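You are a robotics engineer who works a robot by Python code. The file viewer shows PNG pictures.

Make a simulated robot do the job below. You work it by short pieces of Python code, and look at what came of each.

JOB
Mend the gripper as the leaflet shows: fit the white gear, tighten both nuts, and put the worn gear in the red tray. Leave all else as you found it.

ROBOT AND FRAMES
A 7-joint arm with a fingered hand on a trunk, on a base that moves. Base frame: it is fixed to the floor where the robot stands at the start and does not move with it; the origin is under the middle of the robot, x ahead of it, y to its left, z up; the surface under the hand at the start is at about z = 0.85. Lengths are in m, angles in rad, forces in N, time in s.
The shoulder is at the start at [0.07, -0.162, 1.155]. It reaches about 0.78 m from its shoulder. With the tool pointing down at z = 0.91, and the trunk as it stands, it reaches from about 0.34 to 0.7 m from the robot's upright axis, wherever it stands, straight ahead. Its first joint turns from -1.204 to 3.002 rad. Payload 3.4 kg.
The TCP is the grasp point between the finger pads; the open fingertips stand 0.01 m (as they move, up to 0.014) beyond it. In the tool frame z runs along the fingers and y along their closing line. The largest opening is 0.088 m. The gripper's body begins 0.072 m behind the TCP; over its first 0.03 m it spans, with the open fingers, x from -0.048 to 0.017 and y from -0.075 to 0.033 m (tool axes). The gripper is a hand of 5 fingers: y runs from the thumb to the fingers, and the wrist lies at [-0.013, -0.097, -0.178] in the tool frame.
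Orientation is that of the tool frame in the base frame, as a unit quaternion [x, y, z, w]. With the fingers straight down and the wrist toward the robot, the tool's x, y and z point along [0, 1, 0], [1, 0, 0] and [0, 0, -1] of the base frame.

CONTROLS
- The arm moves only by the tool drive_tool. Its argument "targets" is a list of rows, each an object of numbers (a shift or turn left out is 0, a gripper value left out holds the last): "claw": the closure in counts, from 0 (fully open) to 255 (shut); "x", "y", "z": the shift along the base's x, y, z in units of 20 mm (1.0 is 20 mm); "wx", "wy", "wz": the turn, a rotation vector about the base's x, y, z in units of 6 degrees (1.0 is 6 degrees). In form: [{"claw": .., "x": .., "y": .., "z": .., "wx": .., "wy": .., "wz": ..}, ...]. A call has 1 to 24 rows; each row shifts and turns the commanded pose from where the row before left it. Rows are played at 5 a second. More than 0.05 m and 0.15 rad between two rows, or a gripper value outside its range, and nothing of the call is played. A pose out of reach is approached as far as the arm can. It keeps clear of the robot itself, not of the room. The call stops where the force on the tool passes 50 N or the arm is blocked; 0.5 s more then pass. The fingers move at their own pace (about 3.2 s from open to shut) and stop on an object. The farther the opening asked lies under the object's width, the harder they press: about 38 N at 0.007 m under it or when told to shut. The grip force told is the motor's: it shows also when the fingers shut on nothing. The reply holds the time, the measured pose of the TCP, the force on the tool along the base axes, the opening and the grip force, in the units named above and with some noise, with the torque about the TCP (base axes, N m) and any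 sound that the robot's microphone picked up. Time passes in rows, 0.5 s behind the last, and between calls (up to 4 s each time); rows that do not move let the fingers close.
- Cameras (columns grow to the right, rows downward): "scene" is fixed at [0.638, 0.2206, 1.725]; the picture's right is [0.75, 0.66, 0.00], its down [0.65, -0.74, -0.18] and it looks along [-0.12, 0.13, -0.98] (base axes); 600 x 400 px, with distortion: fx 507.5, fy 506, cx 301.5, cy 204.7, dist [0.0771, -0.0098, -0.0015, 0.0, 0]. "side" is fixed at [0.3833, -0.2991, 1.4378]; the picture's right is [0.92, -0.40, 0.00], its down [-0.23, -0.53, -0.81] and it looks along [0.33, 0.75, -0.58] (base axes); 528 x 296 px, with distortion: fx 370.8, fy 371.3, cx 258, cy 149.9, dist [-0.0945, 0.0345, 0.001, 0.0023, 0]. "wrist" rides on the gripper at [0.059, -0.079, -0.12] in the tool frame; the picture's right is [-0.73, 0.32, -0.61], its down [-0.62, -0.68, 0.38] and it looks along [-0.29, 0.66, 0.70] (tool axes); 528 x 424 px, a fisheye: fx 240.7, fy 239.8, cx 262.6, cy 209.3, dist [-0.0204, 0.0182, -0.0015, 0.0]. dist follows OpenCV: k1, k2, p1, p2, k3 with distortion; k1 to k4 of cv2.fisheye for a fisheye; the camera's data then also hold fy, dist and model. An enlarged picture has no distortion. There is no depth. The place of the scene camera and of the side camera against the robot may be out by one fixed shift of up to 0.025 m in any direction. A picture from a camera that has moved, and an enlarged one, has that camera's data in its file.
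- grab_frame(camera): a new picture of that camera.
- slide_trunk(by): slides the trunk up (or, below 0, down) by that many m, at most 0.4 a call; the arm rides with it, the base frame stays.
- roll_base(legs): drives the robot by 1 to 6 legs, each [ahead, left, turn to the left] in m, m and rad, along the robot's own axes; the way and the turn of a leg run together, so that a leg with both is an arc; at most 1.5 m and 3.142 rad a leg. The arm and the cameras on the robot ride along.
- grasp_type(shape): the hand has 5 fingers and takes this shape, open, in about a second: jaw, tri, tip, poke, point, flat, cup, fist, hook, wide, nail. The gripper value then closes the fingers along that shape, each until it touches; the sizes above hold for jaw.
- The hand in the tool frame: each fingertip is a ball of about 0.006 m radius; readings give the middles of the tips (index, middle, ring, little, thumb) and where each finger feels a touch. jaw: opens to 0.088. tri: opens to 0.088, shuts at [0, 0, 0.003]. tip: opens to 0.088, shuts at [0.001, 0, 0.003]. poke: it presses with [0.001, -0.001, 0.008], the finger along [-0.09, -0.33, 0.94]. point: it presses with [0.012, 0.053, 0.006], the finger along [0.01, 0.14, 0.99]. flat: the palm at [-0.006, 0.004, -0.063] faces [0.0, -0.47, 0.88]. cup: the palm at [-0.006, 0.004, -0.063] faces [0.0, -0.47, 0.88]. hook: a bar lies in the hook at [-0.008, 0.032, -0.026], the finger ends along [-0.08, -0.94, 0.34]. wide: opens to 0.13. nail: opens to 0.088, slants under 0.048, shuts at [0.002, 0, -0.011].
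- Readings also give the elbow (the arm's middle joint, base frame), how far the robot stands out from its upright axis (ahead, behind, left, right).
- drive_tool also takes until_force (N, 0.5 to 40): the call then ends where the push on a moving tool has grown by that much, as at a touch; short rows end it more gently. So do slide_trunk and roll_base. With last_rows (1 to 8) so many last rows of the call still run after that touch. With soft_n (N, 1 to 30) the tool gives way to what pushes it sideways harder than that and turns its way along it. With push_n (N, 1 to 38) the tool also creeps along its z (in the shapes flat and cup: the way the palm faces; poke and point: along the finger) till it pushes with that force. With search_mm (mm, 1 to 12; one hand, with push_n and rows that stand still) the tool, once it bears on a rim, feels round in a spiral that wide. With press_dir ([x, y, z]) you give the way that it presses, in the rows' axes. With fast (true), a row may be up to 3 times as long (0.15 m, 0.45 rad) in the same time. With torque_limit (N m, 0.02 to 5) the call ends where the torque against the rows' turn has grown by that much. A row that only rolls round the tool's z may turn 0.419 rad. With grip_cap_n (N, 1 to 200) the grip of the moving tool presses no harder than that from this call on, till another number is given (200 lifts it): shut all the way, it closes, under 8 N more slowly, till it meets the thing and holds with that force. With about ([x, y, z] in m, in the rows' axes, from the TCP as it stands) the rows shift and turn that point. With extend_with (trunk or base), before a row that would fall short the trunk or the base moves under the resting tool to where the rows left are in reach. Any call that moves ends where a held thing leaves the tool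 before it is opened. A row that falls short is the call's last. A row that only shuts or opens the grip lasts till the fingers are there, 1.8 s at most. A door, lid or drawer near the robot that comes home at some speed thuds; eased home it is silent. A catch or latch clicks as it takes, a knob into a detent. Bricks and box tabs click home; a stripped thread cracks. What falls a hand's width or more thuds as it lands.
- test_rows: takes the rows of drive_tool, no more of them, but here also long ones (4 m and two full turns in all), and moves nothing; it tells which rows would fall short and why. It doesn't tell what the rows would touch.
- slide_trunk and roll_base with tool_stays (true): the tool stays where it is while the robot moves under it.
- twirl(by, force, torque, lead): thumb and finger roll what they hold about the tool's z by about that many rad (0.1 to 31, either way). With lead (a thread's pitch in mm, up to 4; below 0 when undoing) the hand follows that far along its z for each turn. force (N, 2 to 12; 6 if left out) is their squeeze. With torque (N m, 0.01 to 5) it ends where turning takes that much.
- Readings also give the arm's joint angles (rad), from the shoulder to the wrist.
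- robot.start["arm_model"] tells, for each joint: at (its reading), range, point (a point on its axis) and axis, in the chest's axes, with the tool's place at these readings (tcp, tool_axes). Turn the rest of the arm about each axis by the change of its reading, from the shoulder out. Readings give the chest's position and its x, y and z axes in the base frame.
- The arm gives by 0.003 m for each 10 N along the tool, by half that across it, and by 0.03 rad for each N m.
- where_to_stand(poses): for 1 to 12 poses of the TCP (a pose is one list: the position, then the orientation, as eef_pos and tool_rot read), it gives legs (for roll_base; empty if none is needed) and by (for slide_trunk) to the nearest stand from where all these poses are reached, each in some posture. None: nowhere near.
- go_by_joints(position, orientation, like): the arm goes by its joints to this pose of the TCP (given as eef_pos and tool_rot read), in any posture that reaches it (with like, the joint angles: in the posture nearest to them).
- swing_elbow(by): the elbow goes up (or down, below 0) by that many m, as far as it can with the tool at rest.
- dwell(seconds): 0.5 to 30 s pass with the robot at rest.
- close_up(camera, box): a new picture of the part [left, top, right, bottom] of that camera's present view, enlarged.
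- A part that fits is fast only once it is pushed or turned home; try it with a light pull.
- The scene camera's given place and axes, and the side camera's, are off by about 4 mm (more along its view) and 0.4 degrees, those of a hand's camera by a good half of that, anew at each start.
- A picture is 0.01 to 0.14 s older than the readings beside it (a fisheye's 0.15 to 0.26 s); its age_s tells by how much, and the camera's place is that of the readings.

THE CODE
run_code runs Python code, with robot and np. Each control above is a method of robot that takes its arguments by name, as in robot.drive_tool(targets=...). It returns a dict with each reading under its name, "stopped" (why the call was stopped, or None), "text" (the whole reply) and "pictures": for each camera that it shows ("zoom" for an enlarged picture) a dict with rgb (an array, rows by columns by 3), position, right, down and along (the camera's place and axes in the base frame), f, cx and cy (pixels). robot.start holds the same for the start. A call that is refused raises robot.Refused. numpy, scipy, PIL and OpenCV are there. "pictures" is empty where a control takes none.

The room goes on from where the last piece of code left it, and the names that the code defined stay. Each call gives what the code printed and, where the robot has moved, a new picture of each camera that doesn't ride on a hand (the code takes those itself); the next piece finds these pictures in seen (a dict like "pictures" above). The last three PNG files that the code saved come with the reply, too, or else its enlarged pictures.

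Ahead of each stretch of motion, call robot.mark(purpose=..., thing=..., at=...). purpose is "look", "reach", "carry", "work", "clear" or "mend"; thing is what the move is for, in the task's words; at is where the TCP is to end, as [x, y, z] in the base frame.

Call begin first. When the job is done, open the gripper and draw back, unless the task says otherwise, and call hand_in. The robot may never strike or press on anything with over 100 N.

Request:
begin()

```text
The code runs in /workdir/runs/start0.
t: 0.0
eef_pos: [0.4448, 0.1053, 1.0605]
tool_rot: [0.707, 0.707, -0.001, -0.001]
wrist_force: [-0.9, -0.8, 0.0]
torque: [0.02, 0.02, 0.0]
opening: 0.0876
grasp_force: 0.1
shape: jaw
fingertips: [[0.0047, 0.0492, 0.0021], [-0.0083, 0.0493, 0.0031], [-0.0231, 0.0499, -0.0004], [-0.036, 0.0472, -0.0157], [-0.0004, -0.0495, 0.0006]]
joint angles: [2.087, 0.086, -1.798, 1.873, -1.768, 1.386, -1.321]
elbow: [0.3403, -0.1633, 1.3036]
trunk travel left (down, up): [-0.642, 0.298]
robot x, y, heading: [0.0, 0.0002, -0.001]
stands out: [0.508, 0.261, 0.261, 0.261]
chest position: [0.0016, -0.0015, 1.1558]
chest axes: [[1.0, 0.0, -0.0008], [0.0, 1.0, 0.0006], [0.0008, -0.0006, 1.0]]
at 0 s; pictures: scene, side
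```

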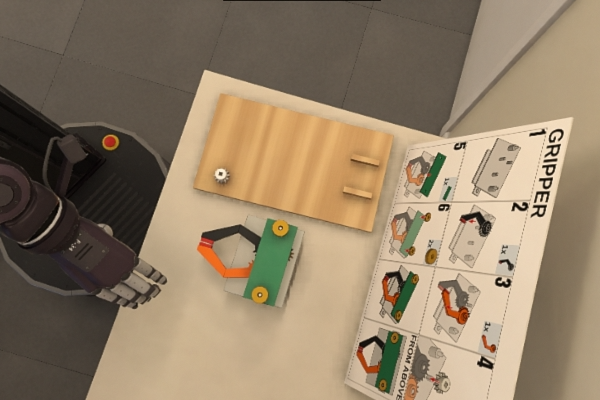

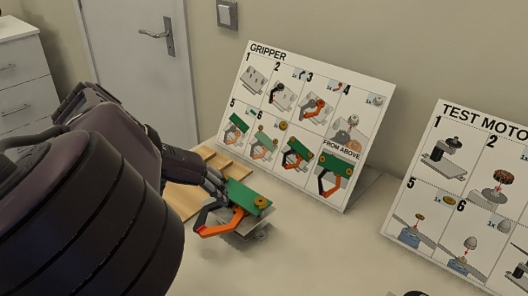

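```python
from PIL import Image
import cv2
print(robot.start.keys())
print({k:(v if k!='rgb' else v.shape) for k,v in robot.start['pictures']['scene'].items()})
print(robot.start['arm_model'])
def zoom(cam, box, name, rot=0):
    r=robot.close_up(camera=cam, box=box)
    p=r['pictures']['zoom']
    im=Image.fromarray(p['rgb'])
    if rot: im=im.rotate(rot,expand=True)
    im.save(name)
    print({k:(v if k!='rgb' else v.shape) for k,v in p.items()})
    return p
z1=zoom('scene',[440,110,580,280],'a.png',90)
z2=zoom('scene',[400,250,540,400],'b.png',90)
z3=zoom('scene',[370,130,480,280],'c.png',90)
```

```text
dict_keys(['stopped', 'text', 't', 'eef_pos', 'tool_rot', 'wrist_force', 'torque', 'opening', 'grasp_force', 'shape', 'fingertips', 'joint angles', 'elbow', 'trunk travel left (down, up)', 'robot x, y, heading', 'stands out', 'chest position', 'chest axes', 'pictures', 'arm_model'])
{'position': array([0.638 , 0.2206, 1.725 ]), 'right': array([0.7521, 0.6591, 0.    ]), 'down': array([ 0.6488, -0.7404, -0.1753]), 'along': array([-0.1156,  0.1319, -0.9845]), 'f': 507.5, 'cx': 301.5, 'cy': 204.7, 'fy': 506.0, 'dist': array([ 0.0771, -0.0098, -0.0015,  0.    ,  0.    ]), 'model': 'radial', 'age_s': 0.017, 'rgb': (400, 600, 3)}
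{'at': [2.08741, 0.08604, -1.79751, 1.87309, -1.76732, 1.38492, -1.32121], 'range': [[-1.15192, 2.96706], [-0.40143, 2.56563], [-2.56563, 2.56563], [0.03491, 2.51327], [-2.86234, 2.86234], [-1.41372, 1.41372], [-3.00197, 3.00197]], 'point': [[0.0691, -0.0944, 0.0001], [0.0691, -0.161, 0.0002], [0.1493, -0.1689, 0.0458], [0.3418, -0.1597, 0.148], [0.3601, -0.0743, 0.1355], [0.3455, 0.0947, 0.0833], [0.3786, 0.0947, 0.0394]], 'axis': [[0.0, -1.0, 0.0006], [0.4946, -0.0005, -0.8691], [0.8659, -0.0856, 0.4928], [-0.4651, 0.2245, 0.8563], [-0.0821, 0.9522, -0.2943], [-0.7736, -0.2471, -0.5835], [0.6024, -0.0007, -0.7982]], 'slides': [False, False, False, False, False, False, False], 'tcp': [0.4425, 0.1072, -0.0945], 'tool_axes': [[0.0004, 1.0, -0.0006], [1.0, -0.0004, 0.0007], [0.0007, -0.0006, -1.0]]}
{'position': array([0.638 , 0.2206, 1.725 ]), 'right': array([0.7521, 0.6591, 0.    ]), 'down': array([ 0.6488, -0.7404, -0.1753]), 'along': array([-0.1156,  0.1319, -0.9845]), 'f': 1187.5, 'cx': -117.2, 'cy': 220.0, 'age_s': 0.017, 'rgb': (396, 600, 3)}
{'position': array([0.638 , 0.2206, 1.725 ]), 'right': array([0.7521, 0.6591, 0.    ]), 'down': array([ 0.6488, -0.7404, -0.1753]), 'along': array([-0.1156,  0.1319, -0.9845]), 'f': 1350.2, 'cx': -141.6, 'cy': -119.4, 'age_s': 0.017, 'rgb': (396, 600, 3)}
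{'position': array([0.638 , 0.2206, 1.725 ]), 'right': array([0.7521, 0.6591, 0.    ]), 'down': array([ 0.6488, -0.7404, -0.1753]), 'along': array([-0.1156,  0.1319, -0.9845]), 'f': 1339.1, 'cx': -23.5, 'cy': 196.9, 'age_s': 0.017, 'rgb': (396, 600, 3)}
at 0 s; pictures: a.png, b.png, c.png
```

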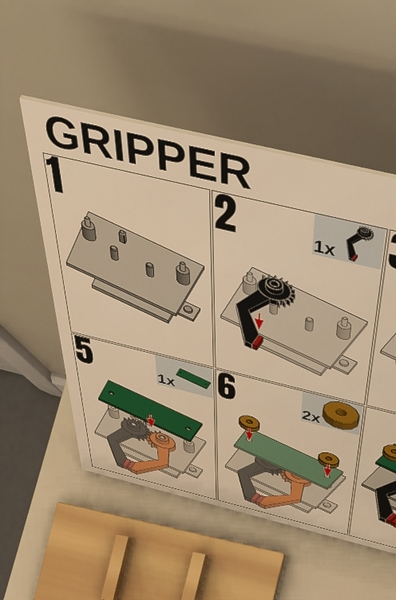

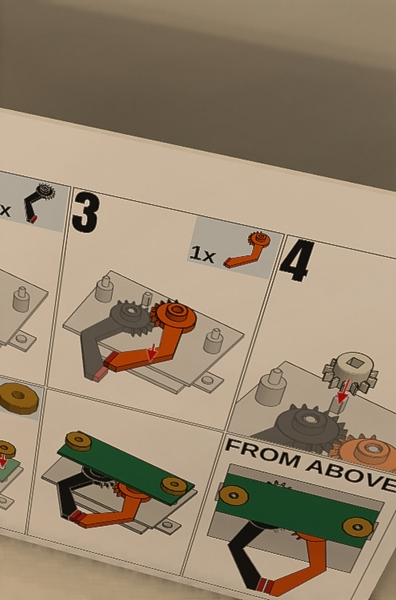

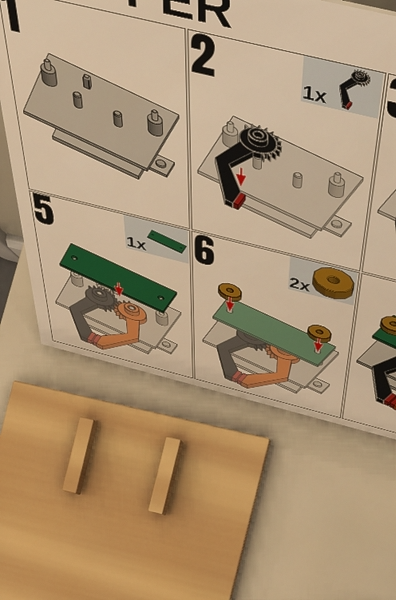

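```python
z1=zoom('scene',[185,205,335,315],'a.png',0)
z2=zoom('scene',[190,150,260,200],'b.png',0)
z3=zoom('scene',[400,325,490,400],'c.png',90)
```

```text
{'position': array([0.638 , 0.2206, 1.725 ]), 'right': array([0.7521, 0.6591, 0.    ]), 'down': array([ 0.6488, -0.7404, -0.1753]), 'along': array([-0.1156,  0.1319, -0.9845]), 'f': 1826.6, 'cx': 448.5, 'cy': -1.3, 'age_s': 0.017, 'rgb': (396, 600, 3)}
{'position': array([0.638 , 0.2206, 1.725 ]), 'right': array([0.7521, 0.6591, 0.    ]), 'down': array([ 0.6488, -0.7404, -0.1753]), 'along': array([-0.1156,  0.1319, -0.9845]), 'f': 4006.5, 'cx': 901.9, 'cy': 432.3, 'age_s': 0.017, 'rgb': (396, 600, 3)}
{'position': array([0.638 , 0.2206, 1.725 ]), 'right': array([0.7521, 0.6591, 0.    ]), 'down': array([ 0.6488, -0.7404, -0.1753]), 'along': array([-0.1156,  0.1319, -0.9845]), 'f': 2698.8, 'cx': -453.2, 'cy': -633.9, 'age_s': 0.017, 'rgb': (396, 600, 3)}
at 0 s; pictures: a.png, b.png, c.png
```

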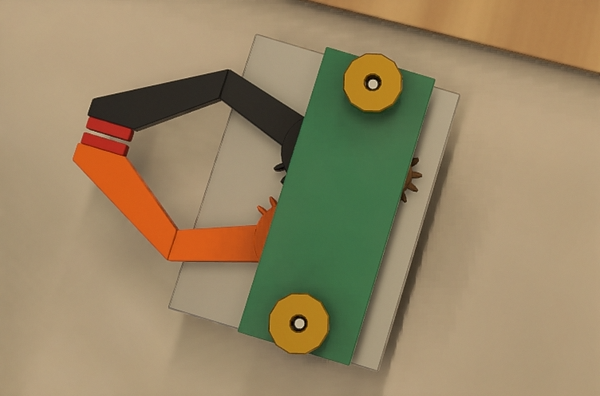

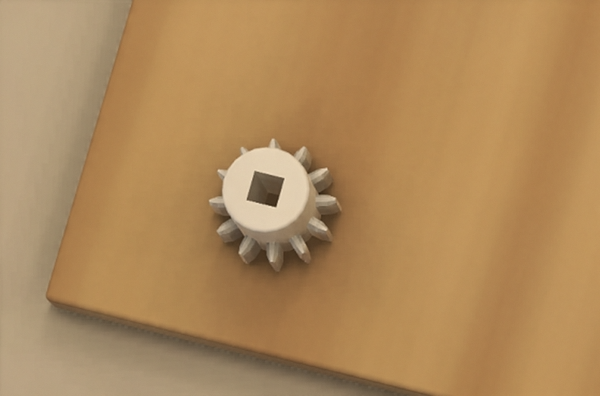

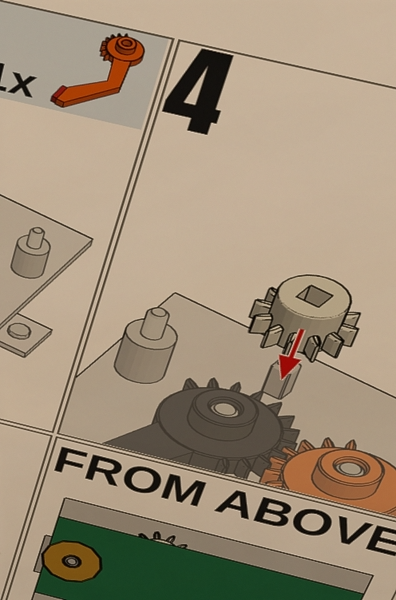

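```python
z1=zoom('side',[180,165,300,250],'a.png',0)
z2=zoom('side',[310,80,400,200],'b.png',0)
r=robot.grab_frame(camera='wrist'); p=r['pictures']['wrist']; Image.fromarray(p['rgb']).save('c.png')
print({k:(v if k!='rgb' else v.shape) for k,v in p.items()})
```

```text
{'position': array([ 0.3833, -0.2991,  1.4378]), 'right': array([ 0.9167, -0.3995,  0.    ]), 'down': array([-0.2316, -0.5313, -0.8149]), 'along': array([ 0.3256,  0.7471, -0.5796]), 'f': 1277.4, 'cx': 327.2, 'cy': -52.1, 'age_s': 0.046, 'rgb': (296, 528, 3)}
{'position': array([ 0.3833, -0.2991,  1.4378]), 'right': array([ 0.9167, -0.3995,  0.    ]), 'down': array([-0.2316, -0.5313, -0.8149]), 'along': array([ 0.3256,  0.7471, -0.5796]), 'f': 903.3, 'cx': 25.1, 'cy': 172.8, 'age_s': 0.046, 'rgb': (296, 528, 3)}
{'position': array([0.3666, 0.1657, 1.1825]), 'right': array([ 0.3232, -0.7264,  0.6065]), 'down': array([-0.6815, -0.6234, -0.3835]), 'along': array([ 0.6567, -0.2894, -0.6965]), 'f': 240.7, 'cx': 262.6, 'cy': 209.3, 'fy': 239.8, 'dist': array([-0.0204,  0.0182, -0.0015,  0.    ]), 'model': 'fisheye', 'age_s': 0.182, 'rgb': (424, 528, 3)}
at 0 s; pictures: a.png, b.png, c.png
```

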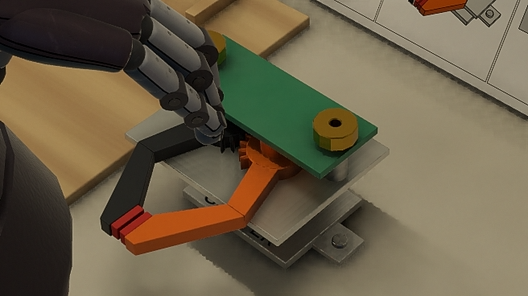

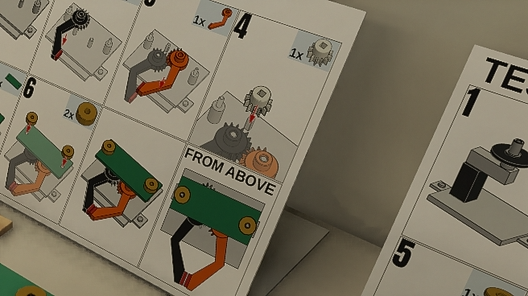

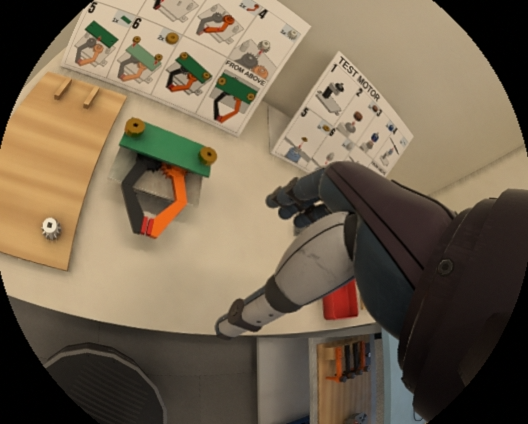

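```python
w1=zoom('wrist',[95,105,235,245],'a.png',0)
w2=zoom('wrist',[280,240,400,340],'b.png',0)
w3=zoom('wrist',[0,50,160,280],'c.png',0)
```

```text
{'position': array([0.3666, 0.1657, 1.1825]), 'right': array([ 0.3232, -0.7264,  0.6065]), 'down': array([-0.6815, -0.6234, -0.3835]), 'along': array([ 0.6567, -0.2894, -0.6965]), 'f': 656.5, 'cx': 603.9, 'cy': 392.7, 'age_s': 0.182, 'rgb': (528, 528, 3)}
{'position': array([0.3666, 0.1657, 1.1825]), 'right': array([ 0.3232, -0.7264,  0.6065]), 'down': array([-0.6815, -0.6234, -0.3835]), 'along': array([ 0.6567, -0.2894, -0.6965]), 'f': 796.5, 'cx': -58.4, 'cy': -67.4, 'age_s': 0.182, 'rgb': (528, 528, 3)}
{'position': array([0.3666, 0.1657, 1.1825]), 'right': array([ 0.3232, -0.7264,  0.6065]), 'down': array([-0.6815, -0.6234, -0.3835]), 'along': array([ 0.6567, -0.2894, -0.6965]), 'f': 123.1, 'cx': 263.8, 'cy': 263.8, 'age_s': 0.182, 'rgb': (528, 528, 3)}
at 0 s; pictures: a.png, b.png, c.png
```

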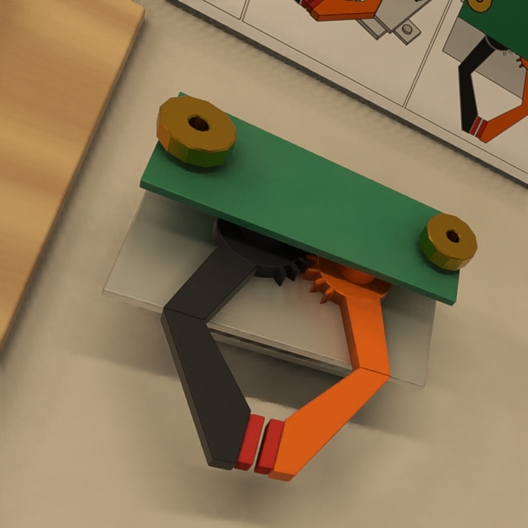

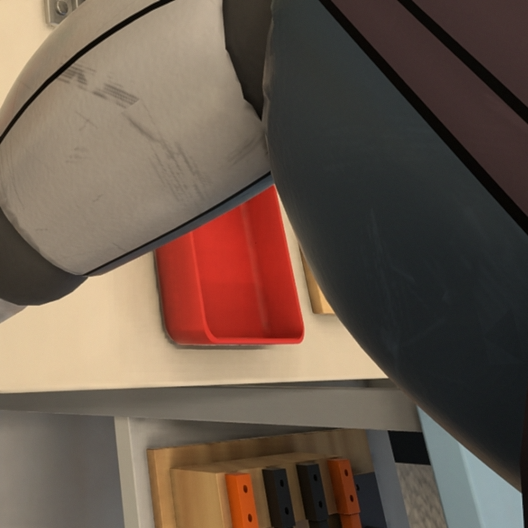

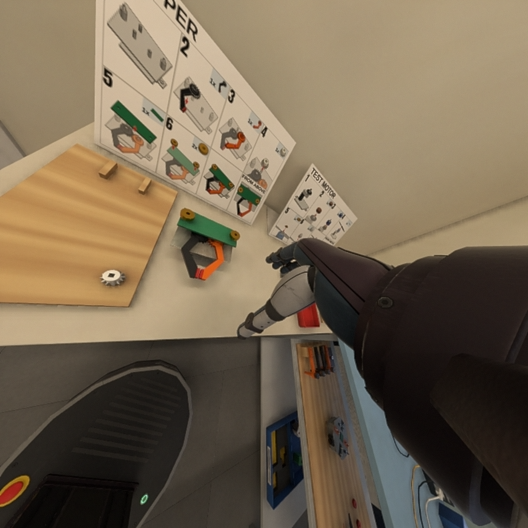

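```python
from scipy.spatial.transform import Rotation as Rot
np.set_printoptions(precision=4,suppress=True)
def ray(p,u,v):
    f=p['f']; fy=p.get('fy',f)
    if 'dist' in p:
        K=np.array([[f,0,p['cx']],[0,fy,p['cy']],[0,0,1.]])
        pt=np.array([[[u,v]]],float)
        if p['model']=='fisheye': x,y=cv2.fisheye.undistortPoints(pt,K,np.array(p['dist'],float))[0,0]
        else: x,y=cv2.undistortPoints(pt,K,np.array(p['dist'],float))[0,0]
    else:
        x=(u-p['cx'])/f; y=(v-p['cy'])/fy
    d=np.array(p['along'])+x*np.array(p['right'])+y*np.array(p['down'])
    return np.array(p['position'],float), d/np.linalg.norm(d)
def atz(p,u,v,z,off=0):
    o,d=ray(p,u,v); o=o+off
    return o+d*(z-o[2])/d[2]
def tri(rays):
    A=np.zeros((3,3));b=np.zeros(3)
    for o,d in rays:
        M=np.eye(3)-np.outer(d,d);A+=M;b+=M@o
    x=np.linalg.solve(A,b)
    return x,[float(np.linalg.norm(np.cross(x-o,d))) for o,d in rays]
def proj(p,X,off=0):
    X=np.array(X,float)-np.array(p['position'])-off
    c=np.array([X@p['right'],X@p['down'],X@p['along']])
    f=p['f']; fy=p.get('fy',f)
    if 'dist' in p:
        K=np.array([[f,0,p['cx']],[0,fy,p['cy']],[0,0,1.]])
        if p['model']=='fisheye': return cv2.fisheye.projectPoints(c.reshape(1,1,3),np.zeros(3),np.zeros(3),K,np.array(p['dist'],float))[0][0,0]
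        return cv2.projectPoints(c.reshape(1,1,3),np.zeros(3),np.zeros(3),K,np.array(p['dist'],float))[0][0,0]
    return np.array([p['cx']+f*c[0]/c[2],p['cy']+fy*c[1]/c[2]])
def zoom(cam, box, name=None, scale=1):
    r=robot.close_up(camera=cam, box=[int(round(b)) for b in box])
    p=r['pictures']['zoom']
    if name:
        im=Image.fromarray(p['rgb'])
        if scale!=1: im=im.resize((im.width*scale,im.height*scale),Image.BICUBIC)
        im.save(name)
    return p
sA=zoom('scene',[225,205,325,315],'a.png',2)
sB=zoom('side',[205,170,293,245],'b.png',2)
wA=zoom('wrist',[105,105,225,200],'c.png',2)
```

```text
at 0 s; pictures: a.png, b.png, c.png
```

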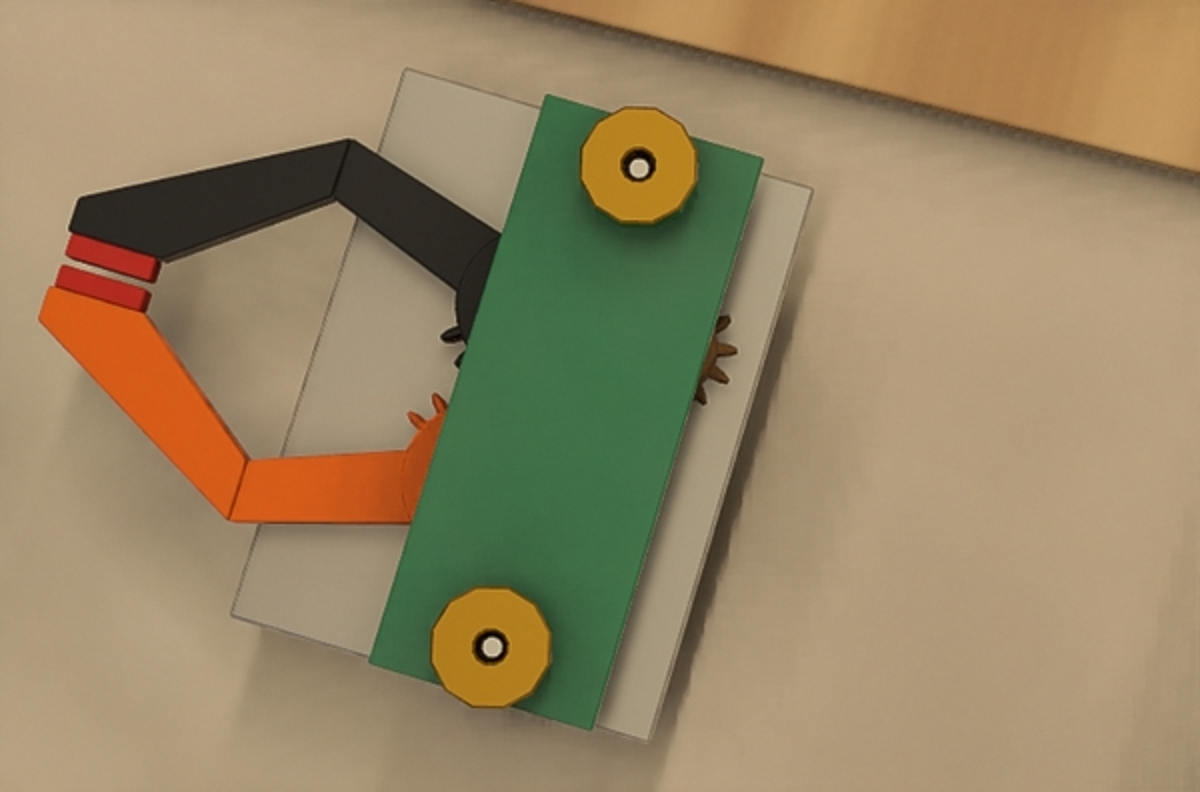

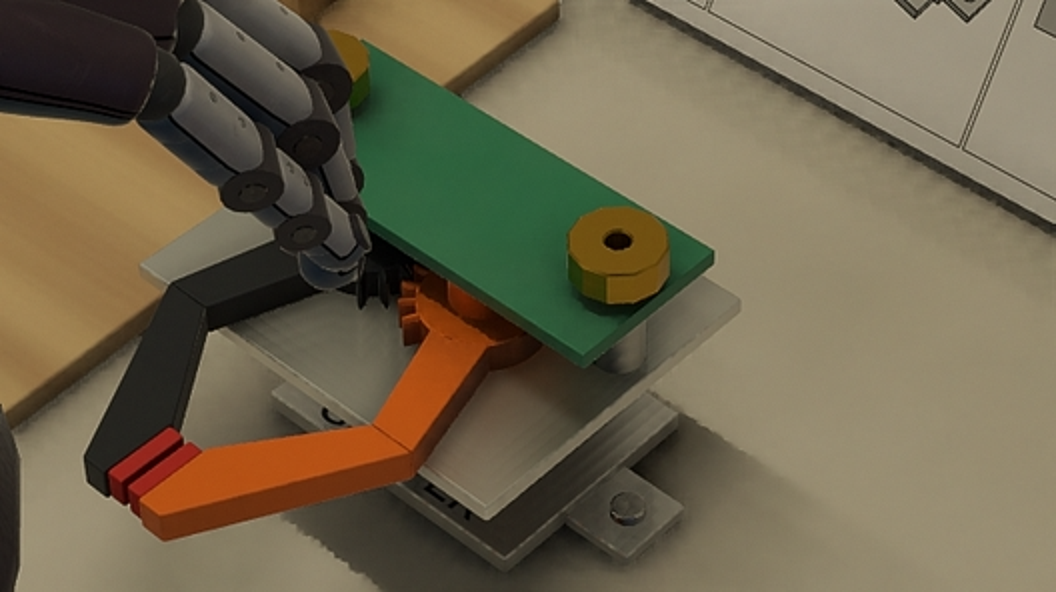

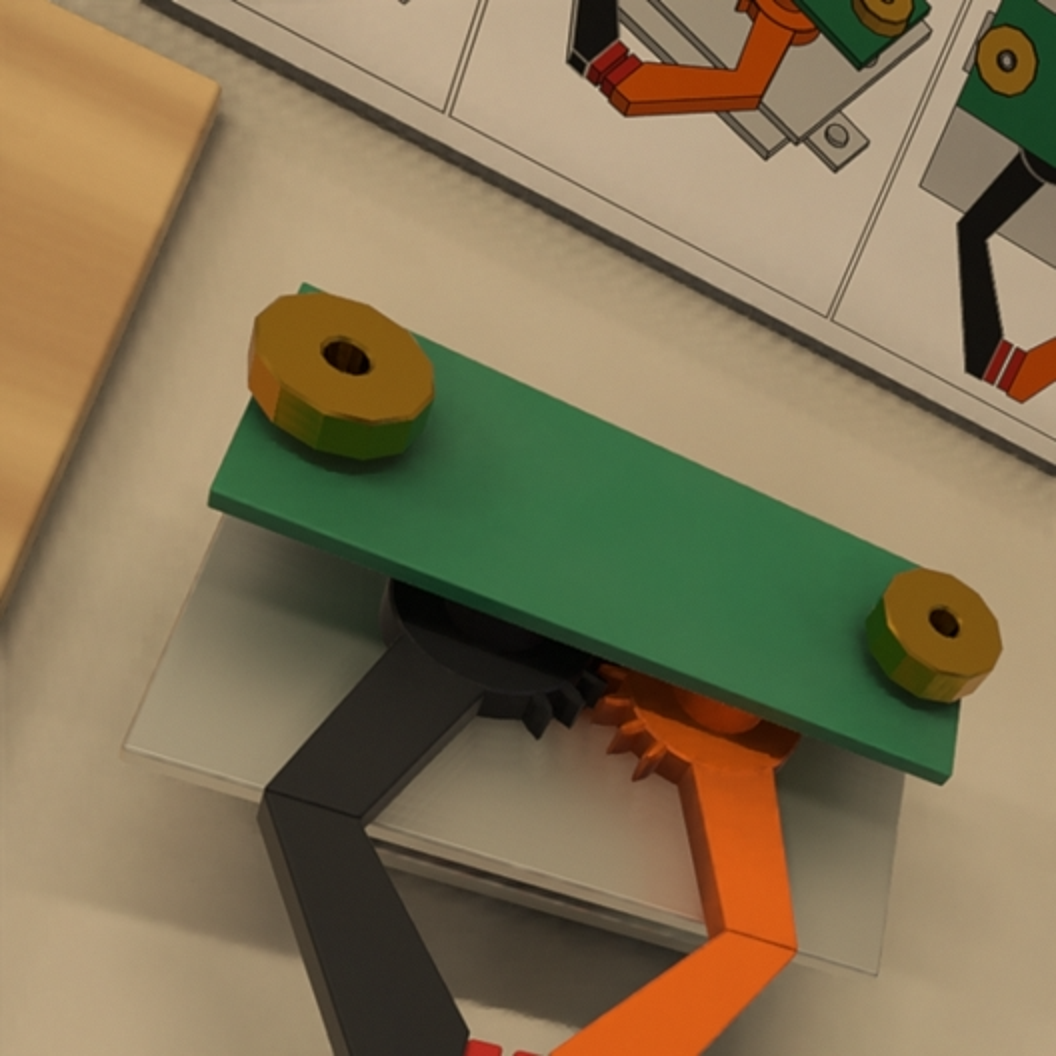

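```python
h=lambda uv,s=2: ((uv[0]+.5)/s-.5,(uv[1]+.5)/s-.5)
F={'nutL':[(638.5,165),None,(346,356)],
'nutR':[(491,647),(618,240),(943,622)],
'cFR':[(369,661),(582,356),(951,773)],
'cFL':[(547,94),None,(210,490)],
'cBR':[(593,730),(714,251),None],
'cBL':[(764,158),None,(303,283)],
'bFL':[(405,68),(139,266),(122,746)],
'bFR':[(231,614),(487,508),(878,972)],
'bBR':[(648,741),(741,299),None],
'oE':[(230,520),(415,451),(797,950)],
'kE':[(350,140),(175,285),(265,791)]}
cams=[sA,sB,wA]
for k,v in F.items():
    R=[ray(c,*h(uv)) if uv else None for c,uv in zip(cams,v)]
    s=k
    for n,(i,j) in {'sc-si':(0,1),'sc-wr':(0,2),'si-wr':(1,2)}.items():
        if R[i] and R[j]:
            x,e=tri([R[i],R[j]]); s+=f' | {n} {x} {e[0]*2:.4f}'
    print(s)
r=robot.grab_frame(camera='scene'); print(r['text'])
tips=np.array(robot.start['fingertips']); Rm=Rot.from_quat(robot.start['tool_rot']).as_matrix()
T=np.array(robot.start['eef_pos'])+tips@Rm.T
print(T)
hA=zoom('scene',[90,240,190,320],None); hB=zoom('side',[170,150,258,215],None)
for p,n in ((hA,'a.png'),(hB,'b.png')):
    im=cv2.resize(p['rgb'],None,fx=2,fy=2,interpolation=cv2.INTER_CUBIC)
    for t in T:
        u=proj(p,t)*2+.5; cv2.circle(im,(int(u[0]),int(u[1])),4,(255,0,0),-1)
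    Image.fromarray(im).save(n)
```

```text
nutL | sc-wr [0.5485 0.2721 0.9558] 0.0068
nutR | sc-si [0.5931 0.1783 0.9482] 0.0056 | sc-wr [0.5914 0.1769 0.9571] 0.0061 | si-wr [0.5945 0.1736 0.9529] 0.0022
cFR | sc-si [0.5748 0.1583 0.9346] 0.0057 | sc-wr [0.5731 0.1572 0.9452] 0.0061 | si-wr [0.5766 0.1535 0.9397] 0.0027
cFL | sc-wr [0.5217 0.2716 0.9416] 0.0071
cBR | sc-si [0.6199 0.179  0.9338] 0.0052
cBL | sc-wr [0.5663 0.2921 0.9415] 0.0071
bFL | sc-si [0.4908 0.2589 0.9083] 0.0078 | sc-wr [0.4902 0.2567 0.9176] 0.0070 | si-wr [0.4944 0.2556 0.9099] 0.0012
bFR | sc-si [0.5435 0.1438 0.9102] 0.0066 | sc-wr [0.5418 0.1432 0.9215] 0.0060 | si-wr [0.5458 0.1393 0.9144] 0.0016
bBR | sc-si [0.6302 0.1837 0.9089] 0.0058
oE | sc-si [0.531  0.1593 0.9198] 0.0073 | sc-wr [0.5291 0.1583 0.9295] 0.0063 | si-wr [0.5335 0.1548 0.9229] 0.0003
kE | sc-si [0.4947 0.2382 0.9184] 0.0086 | sc-wr [0.4935 0.2363 0.9272] 0.0069 | si-wr [0.4984 0.2351 0.9192] 0.0001
taken
[[0.494  0.11   1.0583]
 [0.4941 0.097  1.0573]
 [0.4947 0.0822 1.0608]
 [0.492  0.0693 1.0761]
 [0.3953 0.1049 1.06  ]]
at 0 s; pictures: a.png, b.png
```

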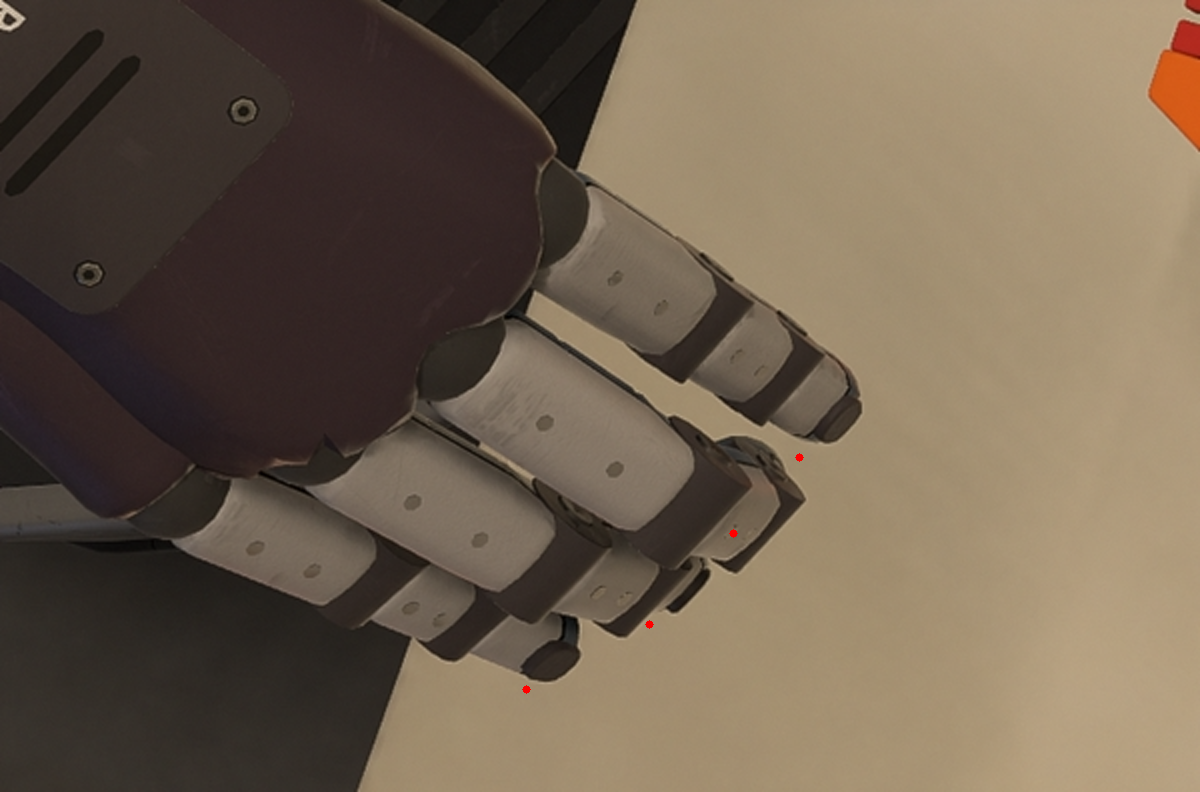

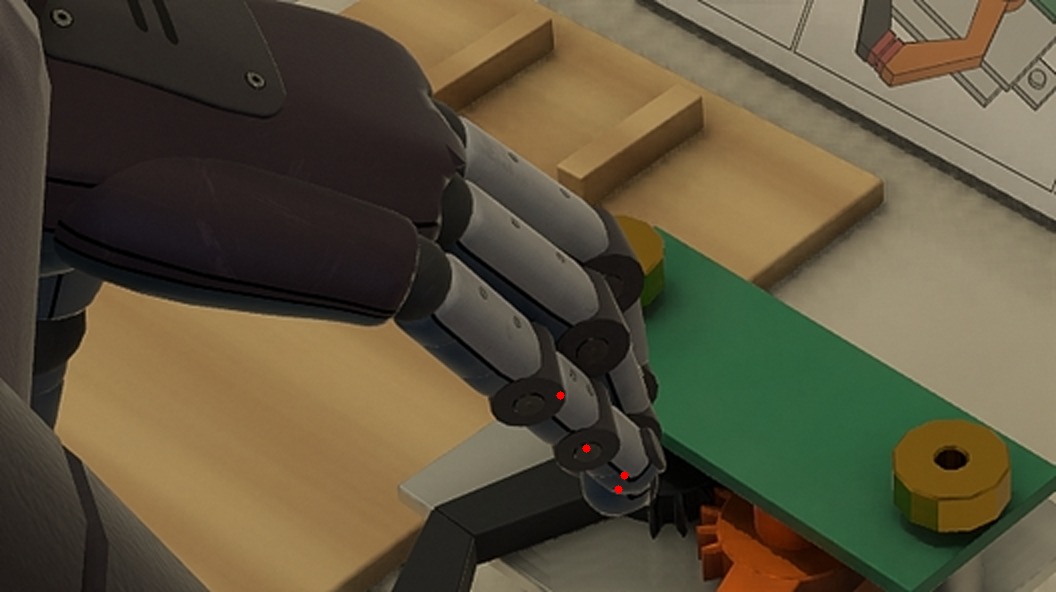

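```python
sR=zoom('scene',[320,120,410,240],'a.png',2)
wR=zoom('wrist',[40,62,135,120],'b.png',2)
wG=zoom('wrist',[25,205,85,275],'c.png',2)
sc=robot.start['pictures']['scene']; si=robot.start['pictures']['side']
for uv in [(205,70),(85,400),(222,93),(193,187),(372,232),(392,131),(222,176),(573,118),(345,384),(407,145)]:
    print(uv,atz(sc,*uv,0.85))
for uv,z in [((175,343),.85),((155,250),.85),((213,343),.88),((301,341),.88),((275,185),.88),((213,343),.9),((301,341),.9),((275,185),.9),((0,391),.85),((380,378),.85),((316,312),.85)]:
    print(uv,atz(w2,*uv,z))
```

```text
(205, 70) [0.2384 0.4098 0.85  ]
(85, 400) [ 0.4846 -0.1317  0.85  ]
(222, 93) [0.2912 0.3979 0.85  ]
(193, 187) [0.3712 0.236  0.85  ]
(372, 232) [0.6589 0.3821 0.85  ]
(392, 131) [0.5686 0.5456 0.85  ]
(222, 176) [0.3957 0.2841 0.85  ]
(573, 118) [0.7931 0.7705 0.85  ]
(345, 384) [0.7855 0.1601 0.85  ]
(407, 145) [0.6052 0.543  0.85  ]
(175, 343) [ 0.5524 -0.2165  0.85  ]
(155, 250) [ 0.595  -0.1889  0.85  ]
(213, 343) [ 0.5495 -0.2119  0.88  ]
(301, 341) [ 0.5879 -0.2918  0.88  ]
(275, 185) [ 0.6755 -0.2584  0.88  ]
(213, 343) [ 0.5374 -0.1869  0.9   ]
(301, 341) [ 0.5732 -0.2615  0.9   ]
(275, 185) [ 0.655  -0.2304  0.9   ]
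(0, 391) [ 0.4764 -0.1015  0.85  ]
(380, 378) [ 0.6279 -0.4322  0.85  ]
(316, 312) [ 0.6375 -0.3536  0.85  ]
at 0 s; pictures: a.png, b.png, c.png
```

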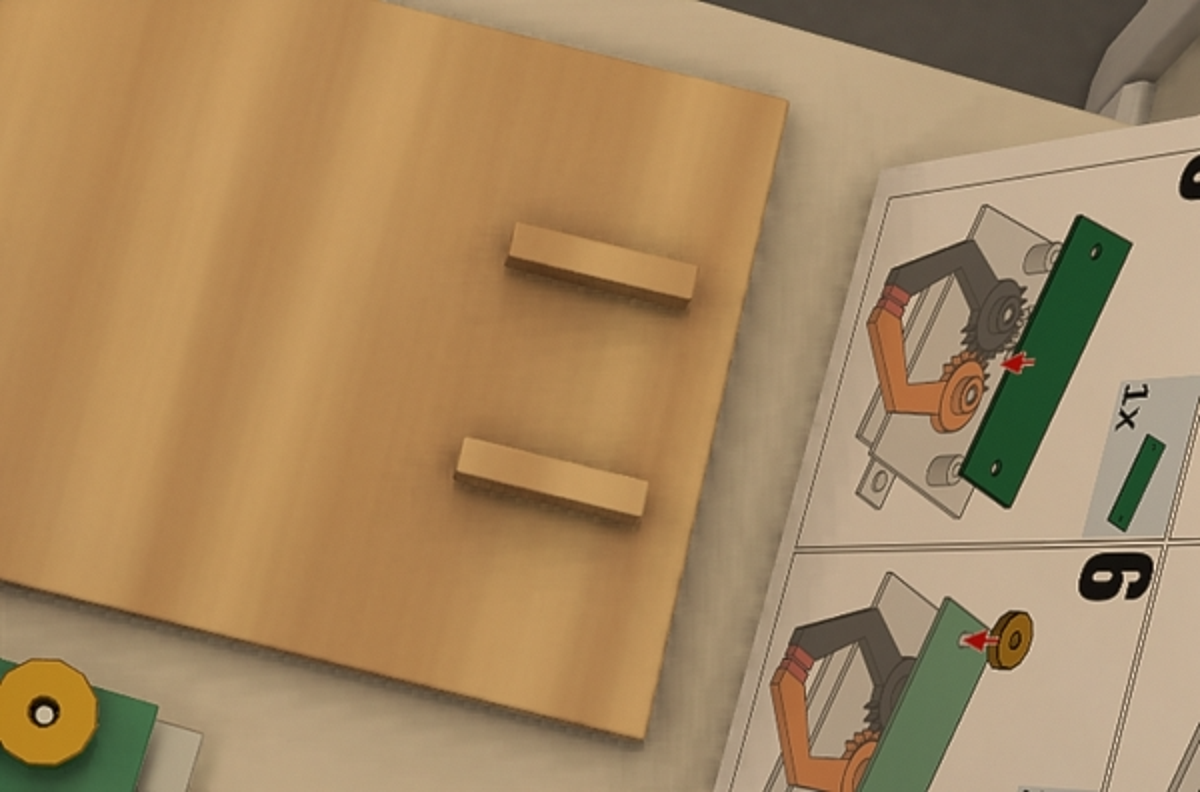

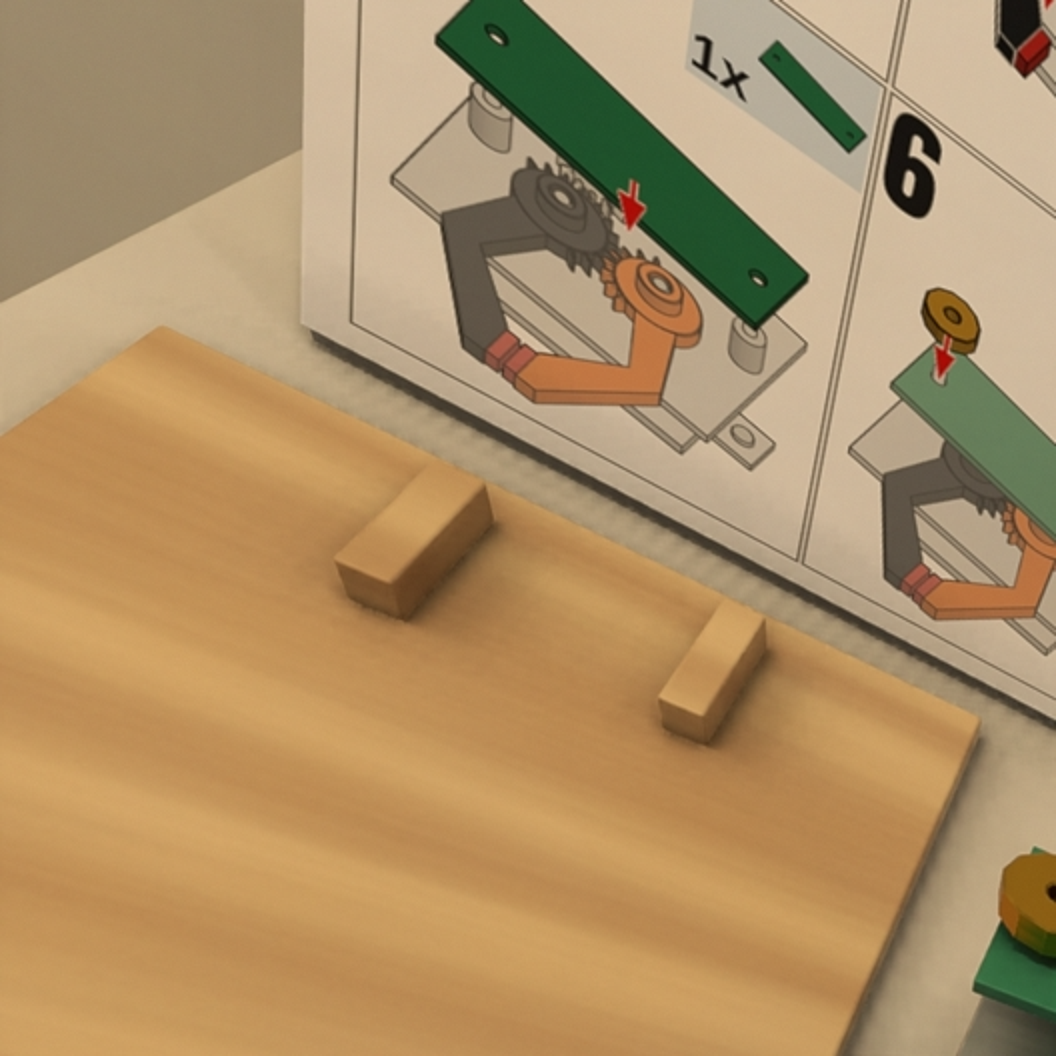

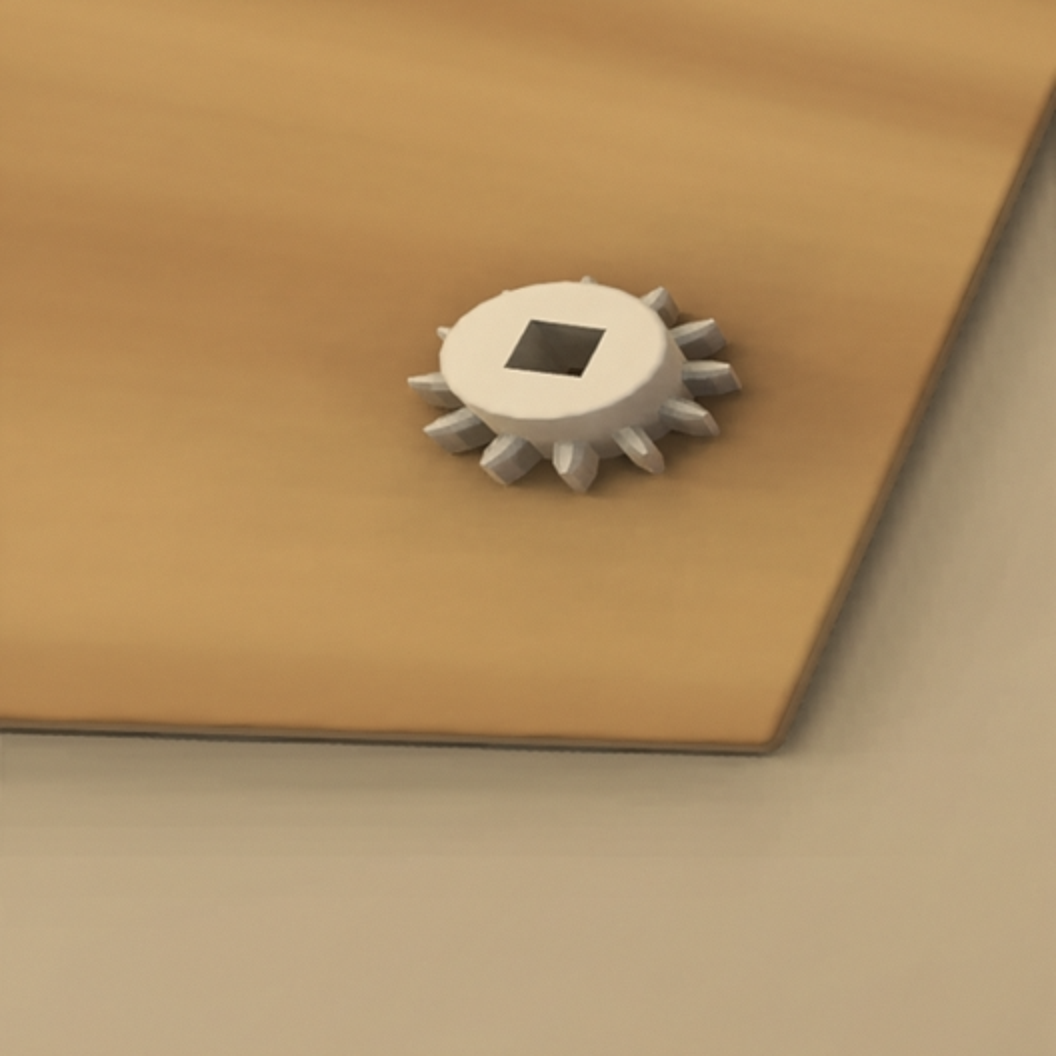

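```python
def Rdown(yaw):  # tool y along (cos yaw, sin yaw)
    y=np.array([np.cos(yaw),np.sin(yaw),0]); z=np.array([0,0,-1.]); x=np.cross(y,z)
    return np.column_stack([x,y,z])
def pose(p,yawdeg): return list(map(float,p))+list(Rot.from_matrix(Rdown(np.radians(yawdeg))).as_quat())
for a,b in [((517,222),(335,556)),((506,259),(390,584)),((697,266),(437,463)),((689,301),(487,484)),((465,437),(660,697)),((456,471),(700,712)),((648,481),(727,597)),((641,516),(766,618)),((788,100),(163,325)),((643,738),(980,718))]:
    print(tri([ray(sR,*h(a)),ray(wR,*h(b))]))
P=[pose([.592,.178,.95],24.5),pose([.548,.274,.95],24.5),pose([.57,.44,.88],28),pose([.57,.44,1.0],28),pose([.40,.287,.875],24.5),pose([.62,-.22,.9],-10),pose([.62,-.22,1.0],-10)]
print(robot.where_to_stand(poses=P))
print(robot.where_to_stand(poses=P[:5]))
am=robot.start['arm_model']
def fk(q):
    R=np.eye(3);t=np.zeros(3);pts=[]
    for i in range(7):
        a=np.array(am['axis'][i]);a/=np.linalg.norm(a);p=np.array(am['point'][i])
        Ri=Rot.from_rotvec(a*(q[i]-am['at'][i])).as_matrix()
        pts.append(R@p+t)
        t=R@(p-Ri@p)+t;R=R@Ri
    return R@np.array(am['tcp'])+t,R@np.array(am['tool_axes']).T,pts
from scipy.optimize import least_squares
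lo,hi=np.array(am['range']).T
def ik(p,Rt,base,hd,zc,q0):
    Rb=Rot.from_rotvec([0,0,hd]).as_matrix()
    pc=Rb.T@(np.array(p)-np.array([base[0],base[1],zc]));Rc=Rb.T@Rt
    def f(q):
        x,R,_=fk(q)
        return np.r_[(x-pc)*10,Rot.from_matrix(R@Rc.T).as_rotvec()*3,0.03*((q-(lo+hi)/2)/(hi-lo)*2)**3,0.005*(q-q0)]
    s=least_squares(f,np.clip(q0,lo+.01,hi-.01),bounds=(lo,hi))
    return s.x,np.linalg.norm(s.fun[:6]),fk(s.x)[2][3]
for base,hd,zc in [((0,0.18),0.428,1.155),((0,0.18),0.428,1.25),((-0.02,0.22),0.428,1.25)]:
    print(base,hd,zc)
    for p in P:
        q,e,el=ik(p[:3],Rot.from_quat(p[3:]).as_matrix(),base,hd,zc,np.array(am['at']))
        print('  ',np.round(q,2),round(e,3),el)
```

```text
(array([0.5474, 0.4566, 0.8773]), [0.003313285993730735, 0.003313285993730697])
(array([0.5513, 0.4477, 0.8765]), [0.0028083757640226543, 0.002808375764022478])
(array([0.5904, 0.4788, 0.8759]), [0.003457968667421984, 0.0034579686674220673])
(array([0.5948, 0.47  , 0.877 ]), [0.0032317950121820514, 0.003231795012181976])
(array([0.5743, 0.4034, 0.8773]), [0.0034826989616887466, 0.0034826989616885814])
(array([0.5781, 0.3952, 0.8784]), [0.00301626317398285, 0.0030162631739826485])
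(array([0.6174, 0.4254, 0.8783]), [0.0035678562005371684, 0.003567856200537069])
(array([0.6218, 0.4174, 0.8772]), [0.0034782002106351875, 0.003478200210635145])
(array([0.5788, 0.534 , 0.8644]), [0.0032589356409136435, 0.003258935640913584])
(array([0.6589, 0.3756, 0.8661]), [0.0032719247655995974, 0.003271924765599775])
{'stopped': None, 'text': 'legs: [[0.075, 0.15, 0.0], [0.0, 0.0, 0.524]]\nby: 0.0', 'legs': [[0.075, 0.15, 0.0], [0.0, 0.0, 0.524]], 'by': 0.0, 'pictures': {}}
{'stopped': None, 'text': 'legs: [[0.075, 0.15, 0.0], [0.0, 0.0, 0.524]]\nby: 0.0', 'legs': [[0.075, 0.15, 0.0], [0.0, 0.0, 0.524]], 'by': 0.0, 'pictures': {}}
(0, 0.18) 0.428 1.155
   [ 1.69  1.08 -1.82  1.87 -2.09  0.99 -2.16] 0.0 [ 0.2375 -0.4212  0.0132]
   [ 1.81  0.8  -1.99  1.93 -2.16  1.06 -1.78] 0.0 [ 0.2995 -0.364   0.0442]
   [ 1.57  0.25 -1.94  1.28 -2.12  0.92 -1.87] 0.0 [ 0.375  -0.2113 -0.0102]
   [ 1.85  0.26 -1.96  1.34 -1.83  1.   -1.98] 0.0 [ 0.3653 -0.216   0.0741]
   [ 1.82  0.5  -2.32  2.35 -2.53  1.26 -0.98] 0.001 [ 0.3459 -0.2913  0.0516]
   [ 0.92  1.62 -1.26  1.31 -1.73  0.65 -2.69] 0.001 [ 0.0836 -0.4708  0.0003]
   [ 0.44  1.75 -0.6   1.35 -1.6   0.85 -2.77] 0.001 [ 0.0733 -0.4677  0.0463]
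(0, 0.18) 0.428 1.25
   [ 1.36  1.04 -1.72  1.78 -2.33  0.87 -2.08] 0.0 [ 0.244  -0.4138 -0.0412]
   [ 1.49  0.78 -1.89  1.85 -2.42  1.01 -1.73] 0.0 [ 0.3059 -0.3594 -0.0284]
   [ 1.34  0.18 -1.91  1.07 -2.29  0.81 -1.86] 0.0 [ 0.3672 -0.1909 -0.0801]
   [ 1.63  0.26 -1.95  1.3  -2.06  0.94 -1.88] 0.0 [ 0.3747 -0.2139  0.0083]
   [ 1.42  0.54 -2.23  2.16 -2.79  1.3  -1.08] 0.001 [ 0.3396 -0.3017 -0.0572]
   [ 0.84  1.47 -1.44  1.14 -1.7   0.39 -2.66] 0.001 [ 0.1157 -0.4655 -0.0364]
   [ 0.93  1.63 -1.25  1.32 -1.73  0.66 -2.7 ] 0.001 [ 0.0824 -0.4709  0.0017]
(-0.02, 0.22) 0.428 1.25
   [ 1.34  1.12 -1.69  1.71 -2.24  0.79 -2.24] 0.0 [ 0.2249 -0.4263 -0.0394]
   [ 1.43  0.9  -1.81  1.83 -2.4   0.96 -1.88] 0.0 [ 0.2791 -0.3863 -0.0368]
   [ 1.34  0.3  -1.89  1.14 -2.3   0.78 -1.91] 0.0 [ 0.3616 -0.2275 -0.0789]
   [ 1.62  0.38 -1.93  1.37 -2.08  0.92 -1.94] 0.0 [ 0.366  -0.2507  0.0065]
   [ 1.23  0.8  -1.99  2.19 -2.86  1.27 -1.36] 0.001 [ 0.2862 -0.3638 -0.0891]
   [ 0.5   1.37 -0.91  0.9  -1.57  0.49 -3.  ] 0.111 [ 0.1247 -0.459  -0.0656]
   [ 0.86  1.53 -1.13  1.04 -1.55  0.69 -3.  ] 0.022 [ 0.1053 -0.4687 -0.0144]
at 0 s; pictures: scene, side
```

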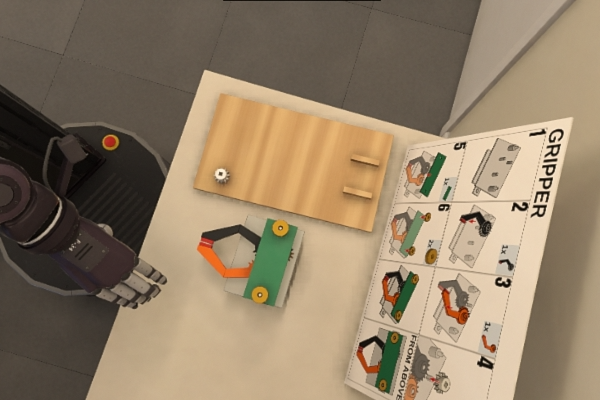

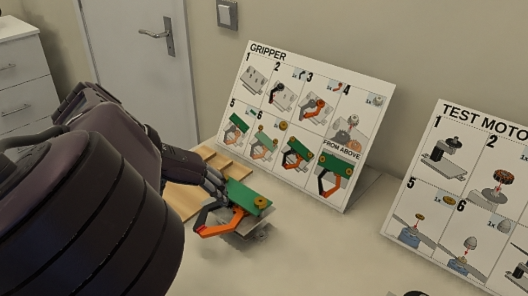

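```python
robot.mark(purpose='reach',thing='gripper (stand from which its nuts, the board and the red tray are reached)',at=[0.37,0.44,1.06])
r=robot.roll_base(legs=[[0.034,0.168,0.40]])
print(r['text'])
last=r
p=robot.grab_frame(camera='wrist')['pictures']['wrist']; Image.fromarray(p['rgb']).save('c.png'); wf1=p
```

```text
t: 2.0
eef_pos: [0.3688, 0.4393, 1.0602]
tool_rot: [0.554, 0.833, -0.001, -0.001]
wrist_force: [1.1, 0.1, 0.0]
torque: [-0.05, 0.02, -0.01]
opening: 0.0876
grasp_force: 0.1
shape: jaw
fingertips: [[0.0047, 0.0492, 0.0021], [-0.0083, 0.0493, 0.0031], [-0.0231, 0.0499, -0.0004], [-0.036, 0.0472, -0.0157], [-0.0004, -0.0495, 0.0006]]
joint angles: [2.086, 0.086, -1.798, 1.871, -1.768, 1.384, -1.321]
elbow: [0.3798, 0.1576, 1.304]
trunk travel left (down, up): [-0.642, 0.298]
robot x, y, heading: [-0.0009, 0.1691, 0.395]
stands out: [0.509, 0.261, 0.261, 0.261]
chest position: [0.0011, 0.1704, 1.1557]
chest axes: [[0.9219, 0.3874, -0.0009], [-0.3874, 0.9219, 0.0], [0.0008, 0.0004, 1.0]]
at 2 s; pictures: scene, side, c.png
```

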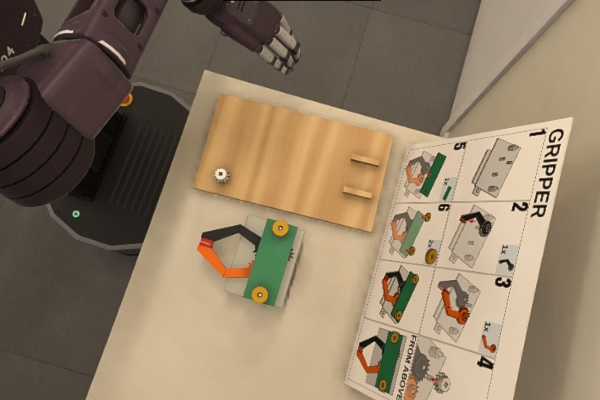

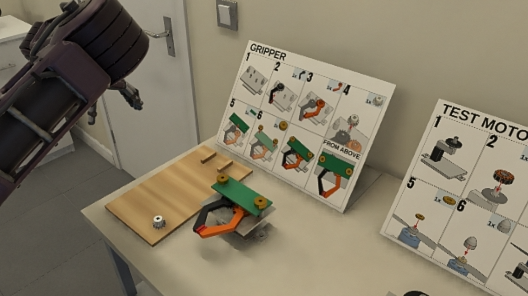

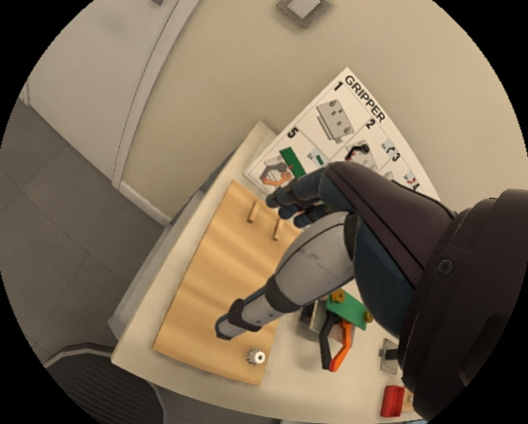

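```python
w2A=zoom('wrist',[295,283,380,375],'a.png',2)
w2R=zoom('wrist',[220,170,308,250],'b.png',2)
w2G=zoom('wrist',[225,335,295,395],'c.png',2)
```

```text
at 2 s; pictures: a.png, b.png, c.png
```

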